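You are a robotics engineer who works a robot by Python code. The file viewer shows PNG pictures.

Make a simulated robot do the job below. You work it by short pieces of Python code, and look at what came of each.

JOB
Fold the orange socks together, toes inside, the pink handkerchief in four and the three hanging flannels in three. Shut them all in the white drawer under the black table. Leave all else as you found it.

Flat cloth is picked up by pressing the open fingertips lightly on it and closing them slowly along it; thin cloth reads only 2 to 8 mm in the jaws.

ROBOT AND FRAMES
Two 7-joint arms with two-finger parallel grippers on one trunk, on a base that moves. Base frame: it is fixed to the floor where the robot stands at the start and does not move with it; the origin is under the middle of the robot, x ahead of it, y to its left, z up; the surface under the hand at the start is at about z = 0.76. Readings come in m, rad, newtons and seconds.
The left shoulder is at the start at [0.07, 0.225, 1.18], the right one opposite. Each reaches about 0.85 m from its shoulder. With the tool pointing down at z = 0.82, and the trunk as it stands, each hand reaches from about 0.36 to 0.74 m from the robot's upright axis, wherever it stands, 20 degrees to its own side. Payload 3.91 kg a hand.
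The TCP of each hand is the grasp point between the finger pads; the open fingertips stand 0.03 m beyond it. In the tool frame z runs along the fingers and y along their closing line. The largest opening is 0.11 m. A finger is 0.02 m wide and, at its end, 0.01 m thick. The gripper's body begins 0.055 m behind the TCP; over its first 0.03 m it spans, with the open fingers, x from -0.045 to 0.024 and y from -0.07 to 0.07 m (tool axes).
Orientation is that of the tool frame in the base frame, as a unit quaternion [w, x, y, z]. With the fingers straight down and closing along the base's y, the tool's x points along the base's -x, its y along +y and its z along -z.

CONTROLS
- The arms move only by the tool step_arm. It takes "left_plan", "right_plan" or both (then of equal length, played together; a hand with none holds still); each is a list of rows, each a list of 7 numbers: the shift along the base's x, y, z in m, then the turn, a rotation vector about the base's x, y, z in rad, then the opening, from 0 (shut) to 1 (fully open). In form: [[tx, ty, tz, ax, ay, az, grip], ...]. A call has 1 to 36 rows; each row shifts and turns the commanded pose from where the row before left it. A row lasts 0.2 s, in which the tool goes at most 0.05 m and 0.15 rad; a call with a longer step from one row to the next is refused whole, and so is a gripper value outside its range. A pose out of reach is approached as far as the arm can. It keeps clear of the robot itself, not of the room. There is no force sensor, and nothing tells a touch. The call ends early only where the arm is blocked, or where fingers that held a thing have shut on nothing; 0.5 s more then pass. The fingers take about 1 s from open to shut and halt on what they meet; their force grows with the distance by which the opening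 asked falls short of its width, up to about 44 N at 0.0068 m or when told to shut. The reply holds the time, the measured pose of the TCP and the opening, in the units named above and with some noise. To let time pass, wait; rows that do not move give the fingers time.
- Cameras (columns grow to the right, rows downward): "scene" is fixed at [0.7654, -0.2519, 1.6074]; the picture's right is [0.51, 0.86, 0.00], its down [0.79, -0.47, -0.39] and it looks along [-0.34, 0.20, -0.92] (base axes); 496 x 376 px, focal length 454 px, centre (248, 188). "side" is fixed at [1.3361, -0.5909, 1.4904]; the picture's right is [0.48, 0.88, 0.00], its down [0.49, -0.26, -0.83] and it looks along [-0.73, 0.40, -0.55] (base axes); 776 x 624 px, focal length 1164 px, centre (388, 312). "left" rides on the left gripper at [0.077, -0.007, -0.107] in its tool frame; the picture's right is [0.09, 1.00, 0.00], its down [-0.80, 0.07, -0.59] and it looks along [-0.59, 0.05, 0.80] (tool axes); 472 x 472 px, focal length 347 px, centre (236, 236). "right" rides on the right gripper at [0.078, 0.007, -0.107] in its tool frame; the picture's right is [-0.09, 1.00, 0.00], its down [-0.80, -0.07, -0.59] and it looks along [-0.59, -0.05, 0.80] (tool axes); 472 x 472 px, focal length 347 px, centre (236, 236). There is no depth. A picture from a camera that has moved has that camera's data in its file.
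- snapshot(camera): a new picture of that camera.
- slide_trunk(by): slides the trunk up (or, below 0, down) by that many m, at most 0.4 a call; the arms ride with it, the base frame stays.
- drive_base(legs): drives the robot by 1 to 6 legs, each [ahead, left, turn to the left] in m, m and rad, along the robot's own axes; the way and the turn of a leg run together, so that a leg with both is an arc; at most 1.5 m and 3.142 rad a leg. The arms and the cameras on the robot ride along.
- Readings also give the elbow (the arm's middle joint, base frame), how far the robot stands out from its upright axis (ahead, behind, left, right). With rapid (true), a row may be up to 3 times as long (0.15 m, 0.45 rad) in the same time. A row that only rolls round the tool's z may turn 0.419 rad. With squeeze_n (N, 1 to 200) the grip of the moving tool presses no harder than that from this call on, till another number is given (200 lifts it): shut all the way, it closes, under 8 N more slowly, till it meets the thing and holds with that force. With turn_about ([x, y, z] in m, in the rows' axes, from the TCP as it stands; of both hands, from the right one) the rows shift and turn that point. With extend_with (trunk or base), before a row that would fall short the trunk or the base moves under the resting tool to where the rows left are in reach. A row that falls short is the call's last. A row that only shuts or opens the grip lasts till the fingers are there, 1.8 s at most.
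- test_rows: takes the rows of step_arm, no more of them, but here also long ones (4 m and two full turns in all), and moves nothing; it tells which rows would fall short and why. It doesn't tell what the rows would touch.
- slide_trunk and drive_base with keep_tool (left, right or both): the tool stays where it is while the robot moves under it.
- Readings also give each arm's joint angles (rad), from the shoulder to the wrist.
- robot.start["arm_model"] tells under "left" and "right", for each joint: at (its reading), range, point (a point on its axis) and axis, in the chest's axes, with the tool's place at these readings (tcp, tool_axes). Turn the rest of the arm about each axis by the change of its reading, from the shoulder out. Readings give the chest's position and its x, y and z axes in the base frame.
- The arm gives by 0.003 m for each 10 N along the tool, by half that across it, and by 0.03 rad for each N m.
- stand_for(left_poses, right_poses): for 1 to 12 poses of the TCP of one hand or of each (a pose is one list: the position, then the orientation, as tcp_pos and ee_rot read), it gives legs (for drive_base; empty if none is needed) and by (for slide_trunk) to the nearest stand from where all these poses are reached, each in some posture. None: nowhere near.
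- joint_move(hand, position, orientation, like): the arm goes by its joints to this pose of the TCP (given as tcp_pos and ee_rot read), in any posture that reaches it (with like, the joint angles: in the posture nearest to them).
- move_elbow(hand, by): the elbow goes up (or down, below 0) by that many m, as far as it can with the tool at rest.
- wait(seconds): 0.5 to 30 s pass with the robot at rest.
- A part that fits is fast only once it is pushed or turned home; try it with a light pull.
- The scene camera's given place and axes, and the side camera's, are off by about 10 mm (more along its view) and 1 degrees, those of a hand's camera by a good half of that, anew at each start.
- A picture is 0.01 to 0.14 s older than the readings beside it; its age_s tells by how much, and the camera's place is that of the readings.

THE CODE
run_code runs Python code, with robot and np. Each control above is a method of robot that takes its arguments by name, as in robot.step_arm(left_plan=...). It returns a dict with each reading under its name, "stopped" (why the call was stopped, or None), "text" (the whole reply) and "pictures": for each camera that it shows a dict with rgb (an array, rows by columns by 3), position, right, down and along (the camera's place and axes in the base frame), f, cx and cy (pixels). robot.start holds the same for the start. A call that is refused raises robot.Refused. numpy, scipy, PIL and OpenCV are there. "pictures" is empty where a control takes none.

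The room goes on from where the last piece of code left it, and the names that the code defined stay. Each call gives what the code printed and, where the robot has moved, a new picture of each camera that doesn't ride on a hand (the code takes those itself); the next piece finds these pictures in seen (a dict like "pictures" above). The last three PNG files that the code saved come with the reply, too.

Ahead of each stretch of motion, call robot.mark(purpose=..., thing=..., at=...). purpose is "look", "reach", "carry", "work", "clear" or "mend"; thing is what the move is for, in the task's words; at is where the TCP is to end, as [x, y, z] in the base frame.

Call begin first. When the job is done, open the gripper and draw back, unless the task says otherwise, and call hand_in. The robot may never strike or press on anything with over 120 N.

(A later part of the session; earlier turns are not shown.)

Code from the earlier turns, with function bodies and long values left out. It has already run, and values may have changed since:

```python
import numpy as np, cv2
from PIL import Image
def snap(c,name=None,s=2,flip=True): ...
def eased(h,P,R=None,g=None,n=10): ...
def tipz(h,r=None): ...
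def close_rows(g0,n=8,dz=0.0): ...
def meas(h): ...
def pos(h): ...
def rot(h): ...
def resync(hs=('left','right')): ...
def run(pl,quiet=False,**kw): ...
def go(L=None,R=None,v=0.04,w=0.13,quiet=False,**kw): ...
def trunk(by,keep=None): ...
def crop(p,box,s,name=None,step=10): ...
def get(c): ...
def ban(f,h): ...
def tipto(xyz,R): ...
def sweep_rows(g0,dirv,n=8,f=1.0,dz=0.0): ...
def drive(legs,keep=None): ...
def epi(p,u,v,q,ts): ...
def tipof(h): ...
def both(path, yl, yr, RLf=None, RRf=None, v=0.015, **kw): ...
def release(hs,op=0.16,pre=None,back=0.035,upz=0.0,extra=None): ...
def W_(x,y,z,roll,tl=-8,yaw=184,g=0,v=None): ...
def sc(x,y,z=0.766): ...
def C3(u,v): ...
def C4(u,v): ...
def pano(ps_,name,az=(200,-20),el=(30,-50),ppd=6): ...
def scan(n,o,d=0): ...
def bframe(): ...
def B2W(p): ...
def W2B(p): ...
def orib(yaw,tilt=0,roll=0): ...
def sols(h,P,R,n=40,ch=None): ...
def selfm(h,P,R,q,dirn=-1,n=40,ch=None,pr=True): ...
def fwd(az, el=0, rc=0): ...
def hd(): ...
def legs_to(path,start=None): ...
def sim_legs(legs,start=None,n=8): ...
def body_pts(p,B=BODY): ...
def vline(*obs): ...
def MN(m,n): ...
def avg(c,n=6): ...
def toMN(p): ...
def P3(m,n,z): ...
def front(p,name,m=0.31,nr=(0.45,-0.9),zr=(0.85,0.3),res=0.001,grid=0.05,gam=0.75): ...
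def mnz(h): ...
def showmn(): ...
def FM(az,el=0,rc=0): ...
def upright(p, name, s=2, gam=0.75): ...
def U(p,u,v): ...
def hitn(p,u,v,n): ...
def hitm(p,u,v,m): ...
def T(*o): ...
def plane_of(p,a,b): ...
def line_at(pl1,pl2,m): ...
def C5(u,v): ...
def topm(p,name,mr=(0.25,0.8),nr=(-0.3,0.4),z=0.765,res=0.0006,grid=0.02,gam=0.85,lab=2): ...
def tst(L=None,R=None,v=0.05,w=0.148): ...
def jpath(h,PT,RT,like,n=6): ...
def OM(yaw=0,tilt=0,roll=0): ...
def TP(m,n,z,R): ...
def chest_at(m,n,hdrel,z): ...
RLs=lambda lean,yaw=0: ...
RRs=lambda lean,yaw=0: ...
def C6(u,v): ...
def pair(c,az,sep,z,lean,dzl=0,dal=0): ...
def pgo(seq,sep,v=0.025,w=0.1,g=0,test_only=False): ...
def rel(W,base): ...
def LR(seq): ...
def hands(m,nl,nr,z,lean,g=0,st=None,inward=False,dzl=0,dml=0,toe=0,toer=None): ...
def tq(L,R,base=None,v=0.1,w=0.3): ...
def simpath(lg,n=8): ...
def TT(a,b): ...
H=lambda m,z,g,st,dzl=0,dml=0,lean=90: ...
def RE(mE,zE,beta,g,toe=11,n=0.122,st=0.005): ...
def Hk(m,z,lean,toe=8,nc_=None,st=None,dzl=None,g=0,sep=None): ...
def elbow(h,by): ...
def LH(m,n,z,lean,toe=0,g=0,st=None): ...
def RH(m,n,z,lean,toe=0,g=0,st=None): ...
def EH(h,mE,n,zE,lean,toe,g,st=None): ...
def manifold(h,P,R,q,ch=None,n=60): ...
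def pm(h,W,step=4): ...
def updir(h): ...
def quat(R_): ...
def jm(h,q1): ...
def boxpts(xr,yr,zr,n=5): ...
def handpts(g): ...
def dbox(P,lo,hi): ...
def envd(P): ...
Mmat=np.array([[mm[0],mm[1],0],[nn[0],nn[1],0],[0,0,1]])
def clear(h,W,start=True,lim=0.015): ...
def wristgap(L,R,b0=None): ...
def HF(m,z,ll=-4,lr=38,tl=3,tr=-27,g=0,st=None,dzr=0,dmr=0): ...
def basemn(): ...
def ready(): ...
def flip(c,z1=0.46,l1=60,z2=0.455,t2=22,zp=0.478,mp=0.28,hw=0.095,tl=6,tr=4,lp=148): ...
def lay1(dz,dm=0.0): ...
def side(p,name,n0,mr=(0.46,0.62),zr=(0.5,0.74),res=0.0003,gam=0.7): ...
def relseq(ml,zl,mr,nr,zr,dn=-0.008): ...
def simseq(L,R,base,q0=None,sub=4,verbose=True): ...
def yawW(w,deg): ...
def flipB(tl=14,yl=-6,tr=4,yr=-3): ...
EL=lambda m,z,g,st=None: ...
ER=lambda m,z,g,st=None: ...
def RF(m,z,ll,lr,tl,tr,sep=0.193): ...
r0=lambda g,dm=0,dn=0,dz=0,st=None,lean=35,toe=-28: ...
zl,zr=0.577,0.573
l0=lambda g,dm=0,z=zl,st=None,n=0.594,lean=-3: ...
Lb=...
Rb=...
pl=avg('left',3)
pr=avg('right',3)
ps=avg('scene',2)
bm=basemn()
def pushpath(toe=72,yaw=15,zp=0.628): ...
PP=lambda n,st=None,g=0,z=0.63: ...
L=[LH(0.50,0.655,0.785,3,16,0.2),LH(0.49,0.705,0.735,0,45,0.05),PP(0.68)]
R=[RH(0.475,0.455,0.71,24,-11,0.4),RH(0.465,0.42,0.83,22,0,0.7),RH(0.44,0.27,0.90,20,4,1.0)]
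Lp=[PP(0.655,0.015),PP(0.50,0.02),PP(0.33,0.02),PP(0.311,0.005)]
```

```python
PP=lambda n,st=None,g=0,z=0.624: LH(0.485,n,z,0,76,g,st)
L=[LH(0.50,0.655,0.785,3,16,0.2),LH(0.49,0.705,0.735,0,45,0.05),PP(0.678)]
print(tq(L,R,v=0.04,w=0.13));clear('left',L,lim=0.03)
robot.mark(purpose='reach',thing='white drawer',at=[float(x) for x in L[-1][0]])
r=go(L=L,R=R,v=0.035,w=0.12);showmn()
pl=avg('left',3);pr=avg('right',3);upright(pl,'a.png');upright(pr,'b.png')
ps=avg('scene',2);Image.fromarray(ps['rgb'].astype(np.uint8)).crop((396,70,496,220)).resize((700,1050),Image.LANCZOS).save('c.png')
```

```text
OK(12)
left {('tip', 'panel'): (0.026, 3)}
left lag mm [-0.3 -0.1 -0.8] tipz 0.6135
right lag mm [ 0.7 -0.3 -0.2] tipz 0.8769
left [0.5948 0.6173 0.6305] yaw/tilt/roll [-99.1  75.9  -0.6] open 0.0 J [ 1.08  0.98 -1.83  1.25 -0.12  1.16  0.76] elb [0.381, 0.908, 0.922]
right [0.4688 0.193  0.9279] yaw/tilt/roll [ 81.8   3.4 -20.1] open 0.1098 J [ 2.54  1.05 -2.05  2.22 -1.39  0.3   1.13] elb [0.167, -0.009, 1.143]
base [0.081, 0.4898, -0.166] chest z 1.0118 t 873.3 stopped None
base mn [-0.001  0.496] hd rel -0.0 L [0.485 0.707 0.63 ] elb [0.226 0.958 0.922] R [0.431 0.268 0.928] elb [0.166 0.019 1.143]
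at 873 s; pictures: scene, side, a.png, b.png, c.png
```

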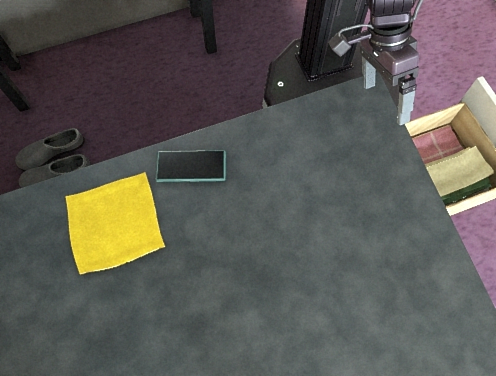

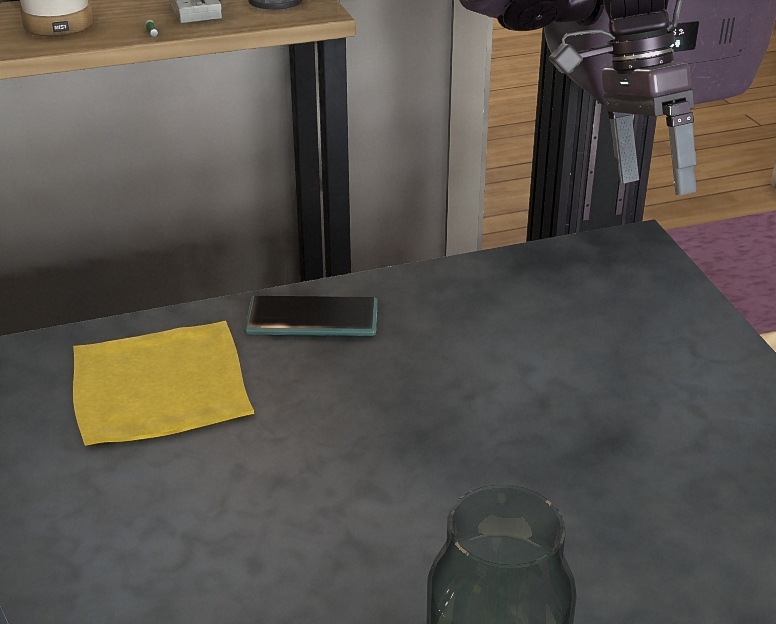

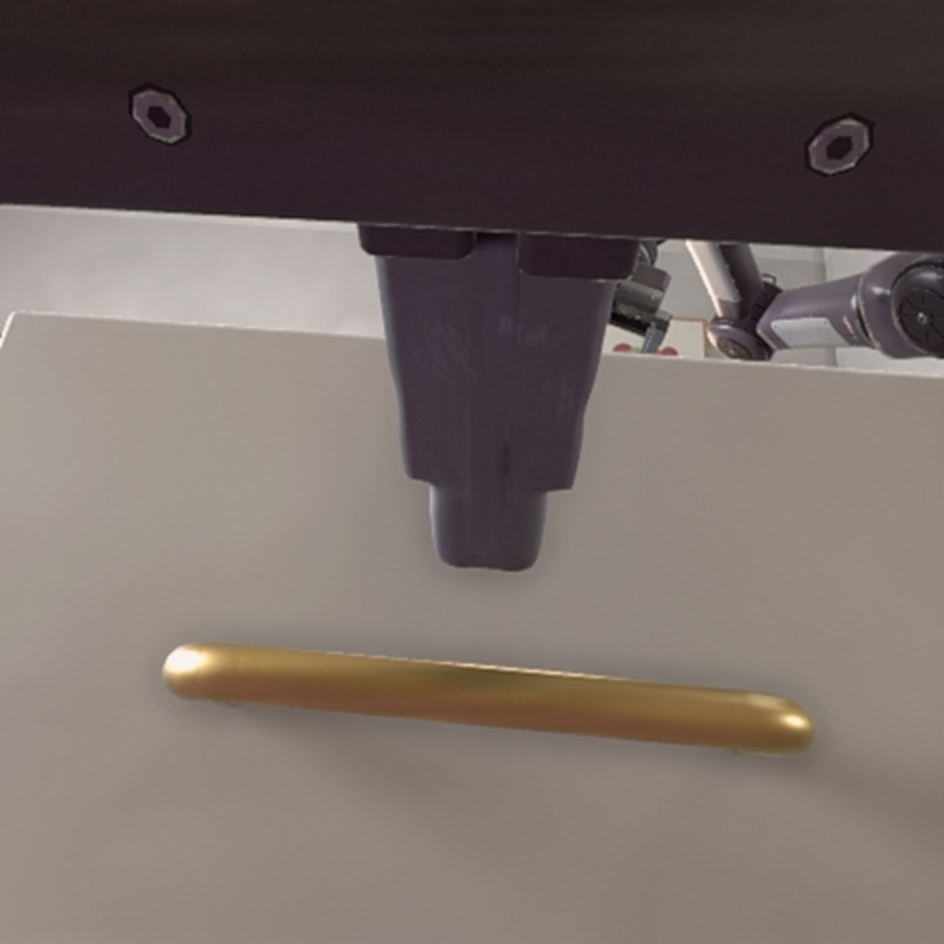

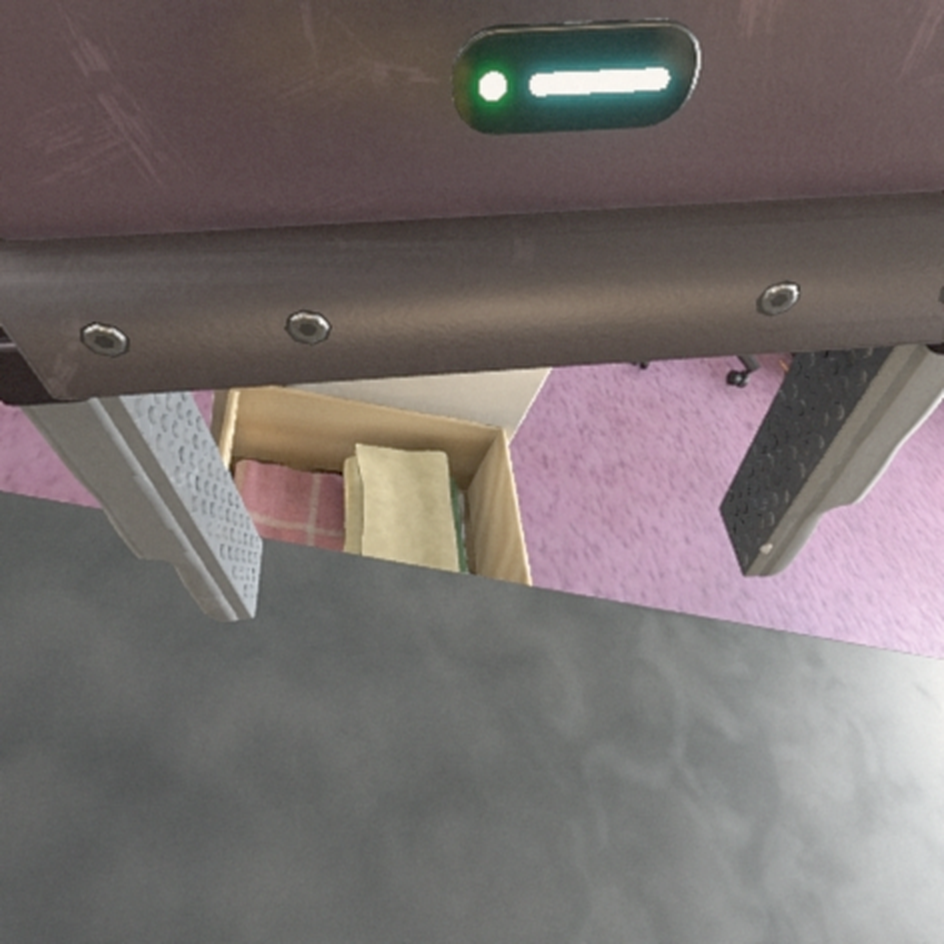

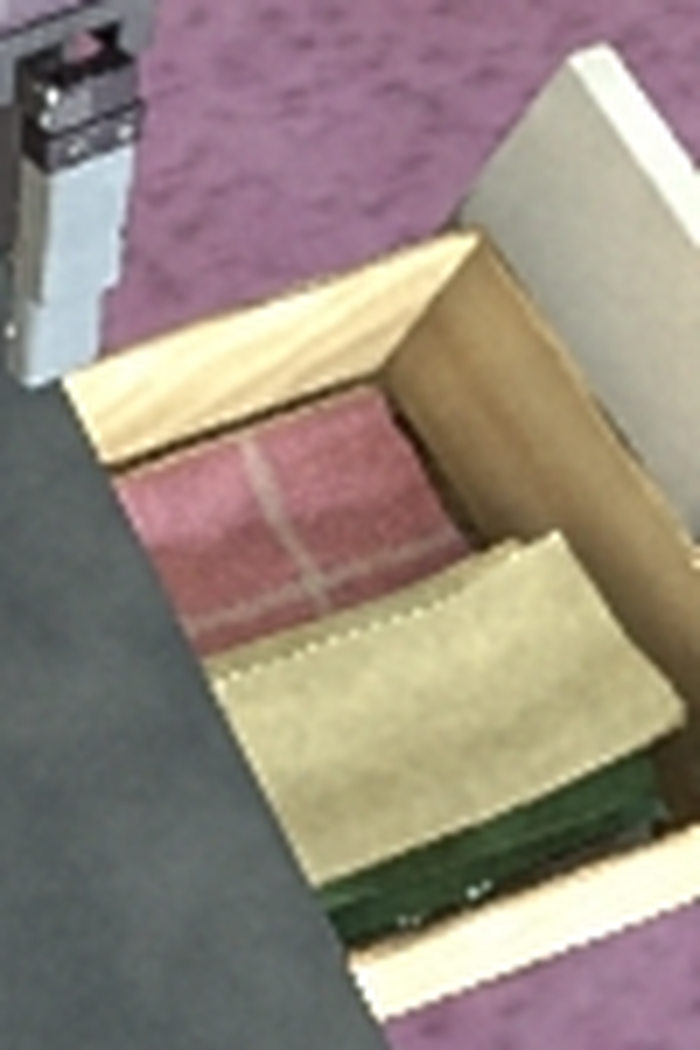

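```python
pl_open=pl
print('panel top corner',toMN(hitn(*U(pl,14,312),0.651)),'bar',toMN(hitn(*U(pl,165,672),0.681)),toMN(hitn(*U(pl,813,730),0.681)))
L=[PP(0.658,0.01),PP(0.64,0.006),PP(0.615,0.0125),PP(0.375,0.02),PP(0.345,0.015),PP(0.325,0.007)]
robot.mark(purpose='work',thing='white drawer',at=[float(x) for x in PP(0.313)[0]])
r=go(L=L,v=0.02,w=0.1);showmn()
pl=avg('left',3);upright(pl,'a.png',gam=0.6)
```

```text
panel top corner [0.622 0.651 0.682] bar [0.542 0.681 0.589] [0.427 0.681 0.59 ]
left lag mm [-0.6 -0.9 -0.3] tipz 0.6139
left [0.5362 0.2683 0.631 ] yaw/tilt/roll [-98.6  75.8  -1.1] open 0.0 J [ 1.    0.34 -1.72  1.23 -0.07  0.55  0.92] elb [0.438, 0.739, 0.855]
right [0.4681 0.1916 0.9277] yaw/tilt/roll [ 81.9   3.5 -19.9] open 0.1098 J [ 2.54  1.05 -2.05  2.22 -1.39  0.3   1.13] elb [0.167, -0.009, 1.143]
base [0.081, 0.4897, -0.166] chest z 1.0121 t 878.5 stopped None
base mn [-0.001  0.496] hd rel -0.0 L [0.485 0.353 0.631] elb [0.31  0.801 0.855] R [0.43  0.266 0.928] elb [0.166 0.019 1.143]
at 878 s; pictures: scene, side, a.png
```

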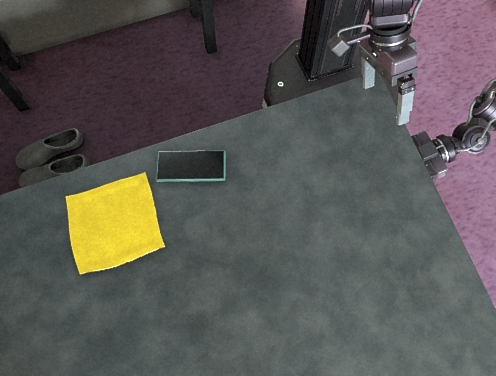

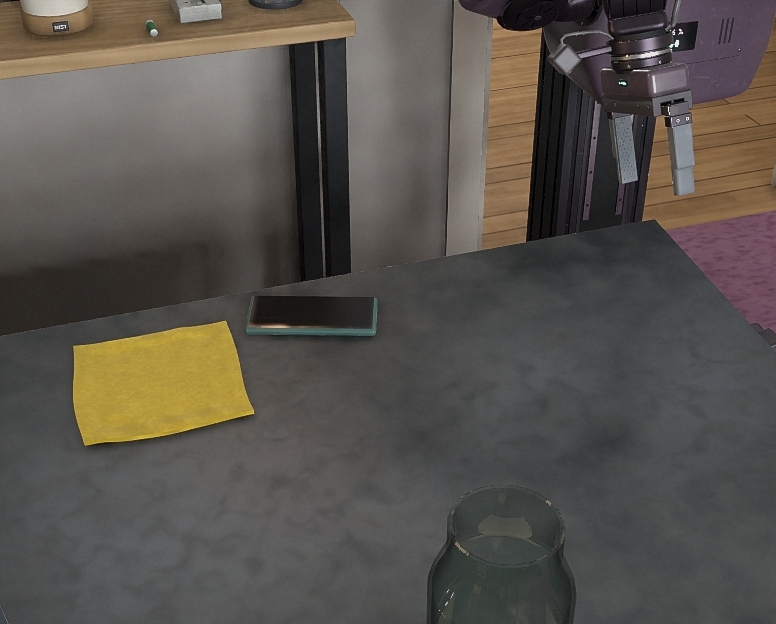

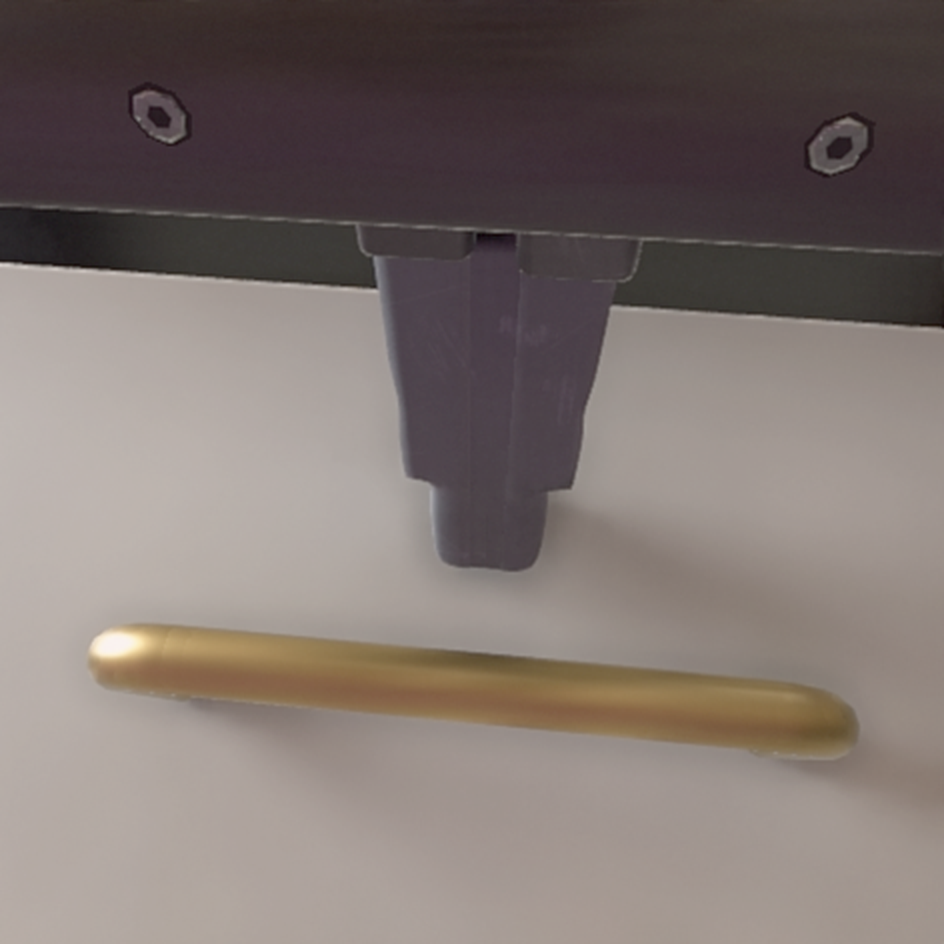

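```python
def barn(p,a,b,L0):
    best=None
    for n in np.arange(0.32,0.40,0.0005):
        d=np.linalg.norm(hitn(*U(p,*a),n)-hitn(*U(p,*b),n))
        if best is None or abs(d-L0)<best[0]: best=(abs(d-L0),n,toMN(hitn(*U(p,*a),n)),toMN(hitn(*U(p,*b),n)))
    return best
L0=np.linalg.norm(hitn(*U(pl_open,163,670),0.681)-hitn(*U(pl_open,815,730),0.681))
print(L0,barn(pl,(87,660),(859,733),L0))
print('tips',toMN(meas('left')[0]+meas('left')[1].apply([0,0,0.03])))
```

```text
0.1157854736063603 (np.float64(0.00011415337848665053), np.float64(0.34750000000000003), array([0.545, 0.348, 0.589]), array([0.429, 0.348, 0.589]))
tips [0.484 0.324 0.624]
at 878 s; pictures: none, as the robot has not moved
```

```python
r=go(L=[PP(0.3145,0.0035),PP(0.3145)],v=0.02,w=0.1);showmn()
print('tips',toMN(meas('left')[0]+meas('left')[1].apply([0,0,0.03])))
pl=avg('left',3);upright(pl,'a.png',gam=0.6)
```

```text
left lag mm [-0.1  2.7 -0.2] tipz 0.6141
left [0.535  0.2615 0.6311] yaw/tilt/roll [-98.5  76.   -1. ] open 0.0 J [ 1.    0.32 -1.72  1.22 -0.07  0.54  0.92] elb [0.437, 0.733, 0.853]
right [0.4684 0.1926 0.9281] yaw/tilt/roll [ 81.9   3.3 -20.1] open 0.1098 J [ 2.54  1.05 -2.05  2.22 -1.39  0.3   1.13] elb [0.167, -0.009, 1.143]
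base [0.0809, 0.4899, -0.164] chest z 1.0122 t 879.4 stopped None
base mn [-0.001  0.497] hd rel 0.1 L [0.485 0.346 0.631] elb [0.31  0.795 0.853] R [0.43  0.267 0.928] elb [0.166 0.019 1.143]
tips [0.484 0.317 0.624]
at 879 s; pictures: scene, side, a.png
```

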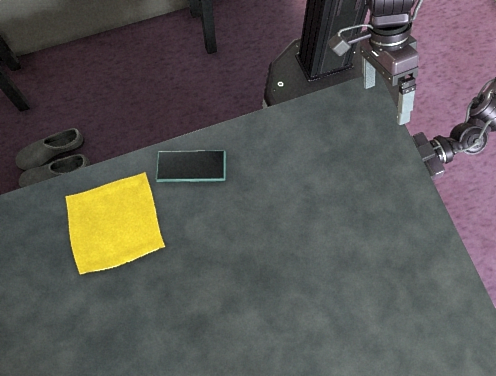

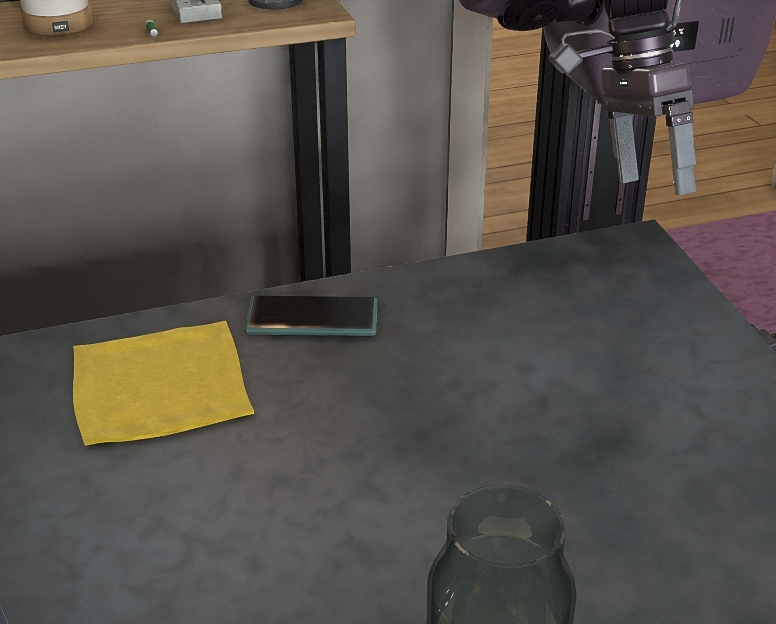

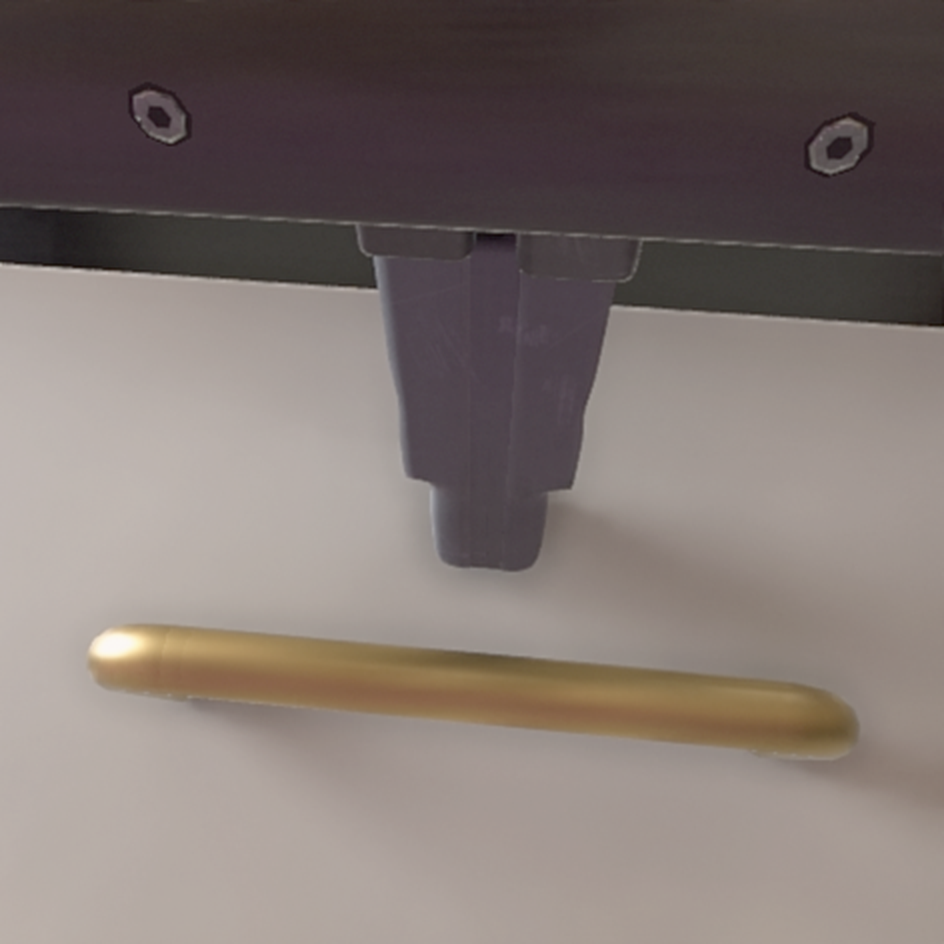

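```python
L=[PP(0.345,0.015),LH(0.48,0.44,0.645,0,72,0.6),LH(0.47,0.56,0.70,0,55,1.0)]
print(tq(L,None));
robot.mark(purpose='clear',thing='white drawer',at=[float(x) for x in L[-1][0]])
r=go(L=L,v=0.035,w=0.1);showmn()
pl=avg('left',3);upright(pl,'a.png',gam=0.6)
pr=avg('right',3);upright(pr,'b.png',gam=0.7)
```

```text
OK(6)
left lag mm [-0.9 -0.3 -0.7] tipz 0.6907
left [0.5591 0.4987 0.7165] yaw/tilt/roll [-99.2  55.   -0.6] open 0.1098 J [ 1.43  1.   -1.83  1.78 -0.5   0.52  0.91] elb [0.398, 0.909, 0.984]
right [0.4684 0.1928 0.9274] yaw/tilt/roll [ 81.9   3.4 -20. ] open 0.1098 J [ 2.54  1.05 -2.05  2.22 -1.38  0.3   1.13] elb [0.168, -0.009, 1.145]
base [0.0809, 0.4897, -0.166] chest z 1.0142 t 881.9 stopped None
base mn [-0.001  0.496] hd rel -0.0 L [0.469 0.584 0.716] elb [0.243 0.962 0.984] R [0.43  0.267 0.927] elb [0.167 0.019 1.145]
at 882 s; pictures: scene, side, a.png, b.png
```

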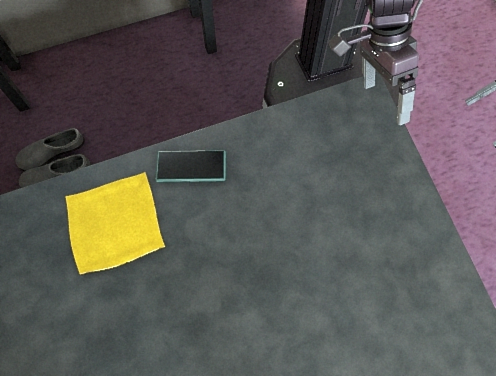

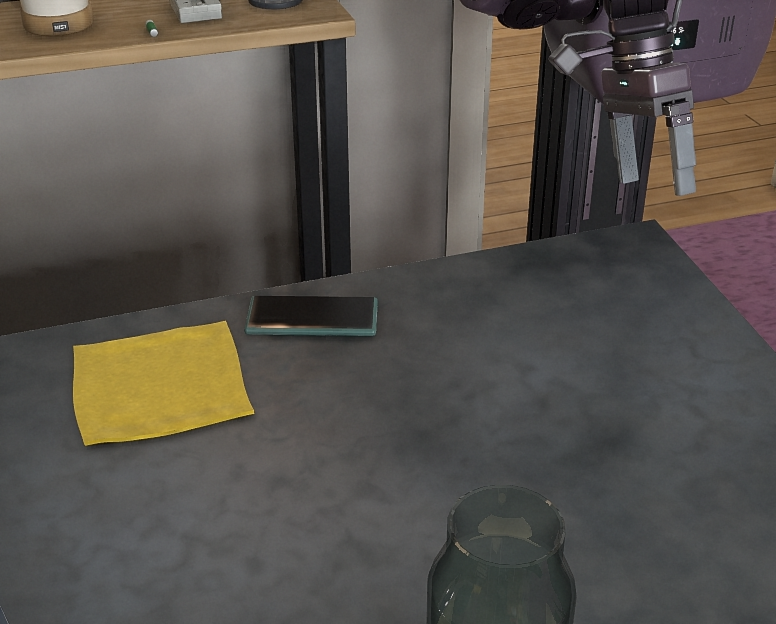

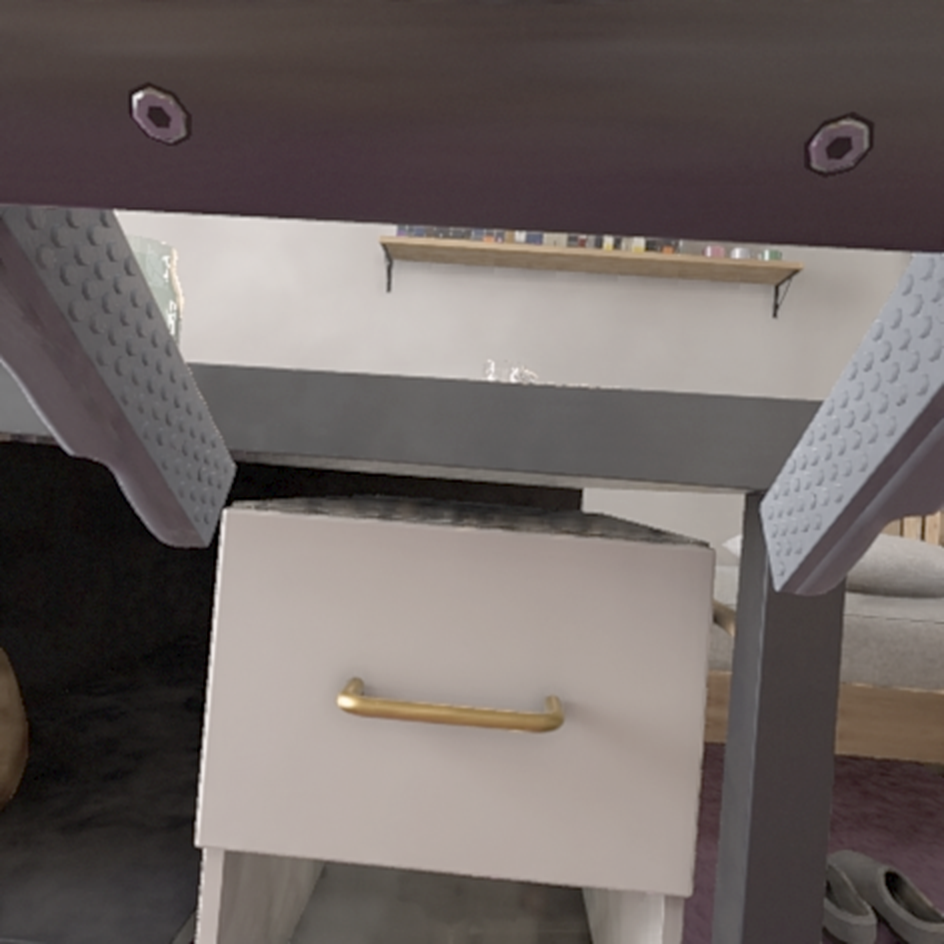

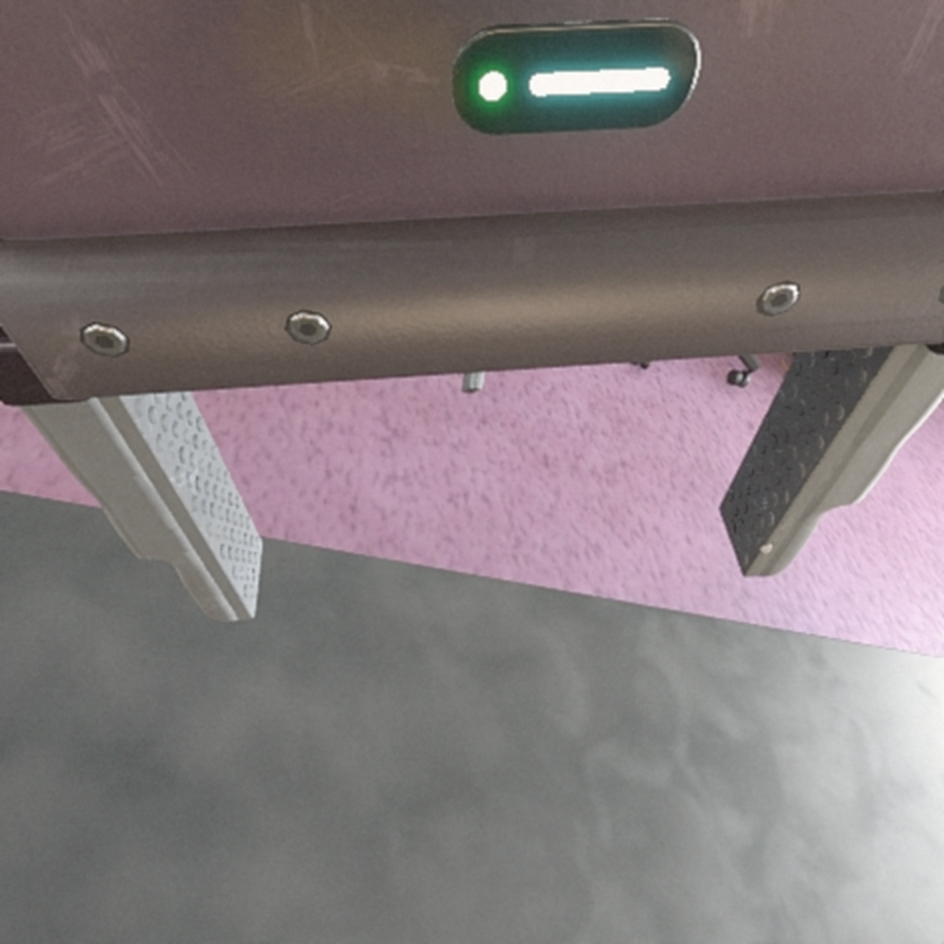

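```python
for n in (0.306,0.311,0.316): print(n,toMN(hitn(*U(pl,223,508),n)),toMN(hitn(*U(pl,714,549),n)))
print('bar',barn(pl,(337,703),(564,718),L0))
a=np.asarray(robot.start['pictures']['scene']['rgb']).astype(np.uint8);b=np.asarray(snap('scene')['rgb']).astype(np.uint8)
Image.fromarray(np.concatenate([a,b],1)).resize((1488,564),Image.LANCZOS).save('a.png')
a=np.asarray(robot.start['pictures']['side']['rgb']).astype(np.uint8);b=np.asarray(snap('side')['rgb']).astype(np.uint8)
Image.fromarray(np.concatenate([a,b],1)).save('b.png')
```

```text
0.306 [0.629 0.306 0.682] [0.351 0.306 0.681]
0.311 [0.627 0.311 0.682] [0.352 0.311 0.681]
0.316 [0.625 0.316 0.682] [0.354 0.316 0.682]
bar (np.float64(5.817605939416326e-05), np.float64(0.34450000000000003), array([0.546, 0.344, 0.59 ]), array([0.43 , 0.344, 0.593]))
at 882 s; pictures: a.png, b.png
```

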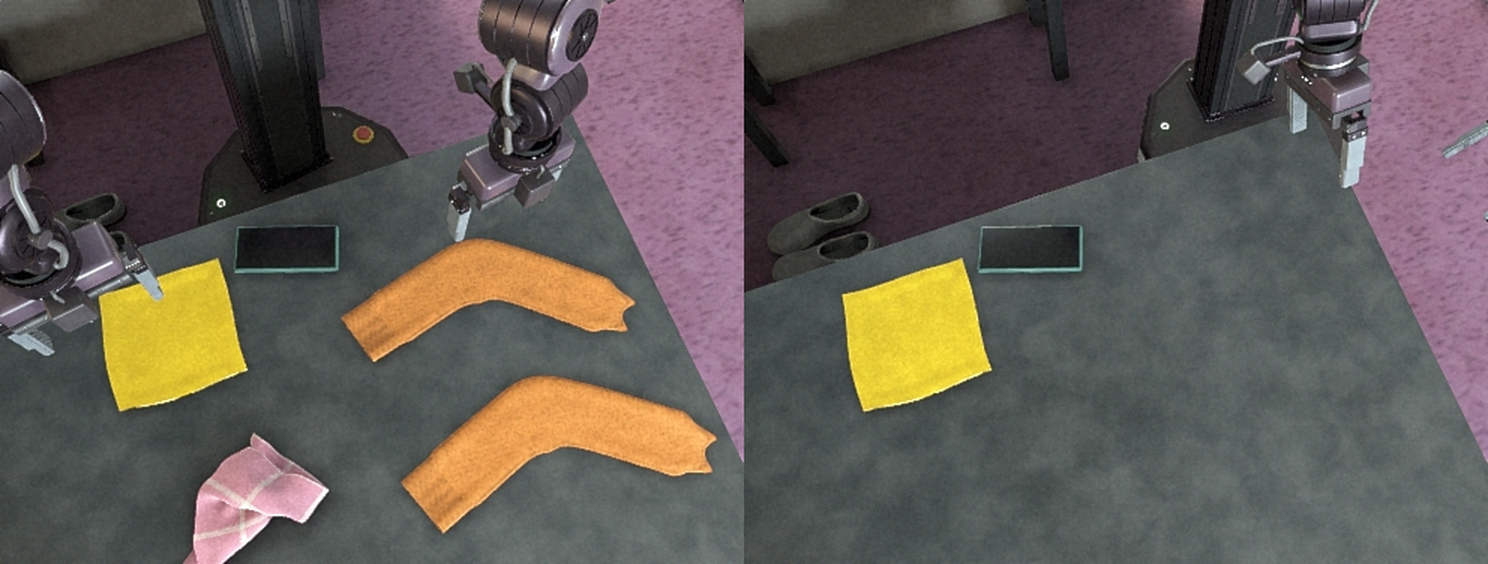

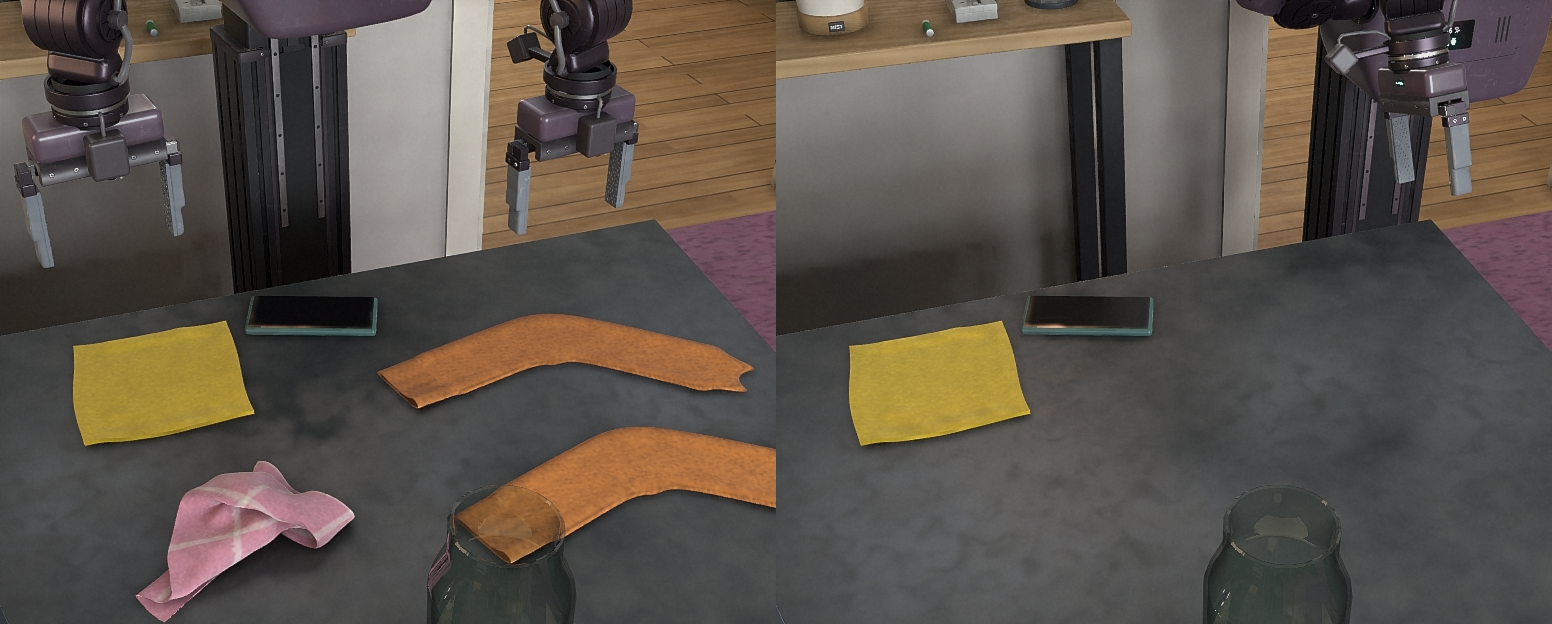

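Request:
hand_in()

```text
Handed in.
```

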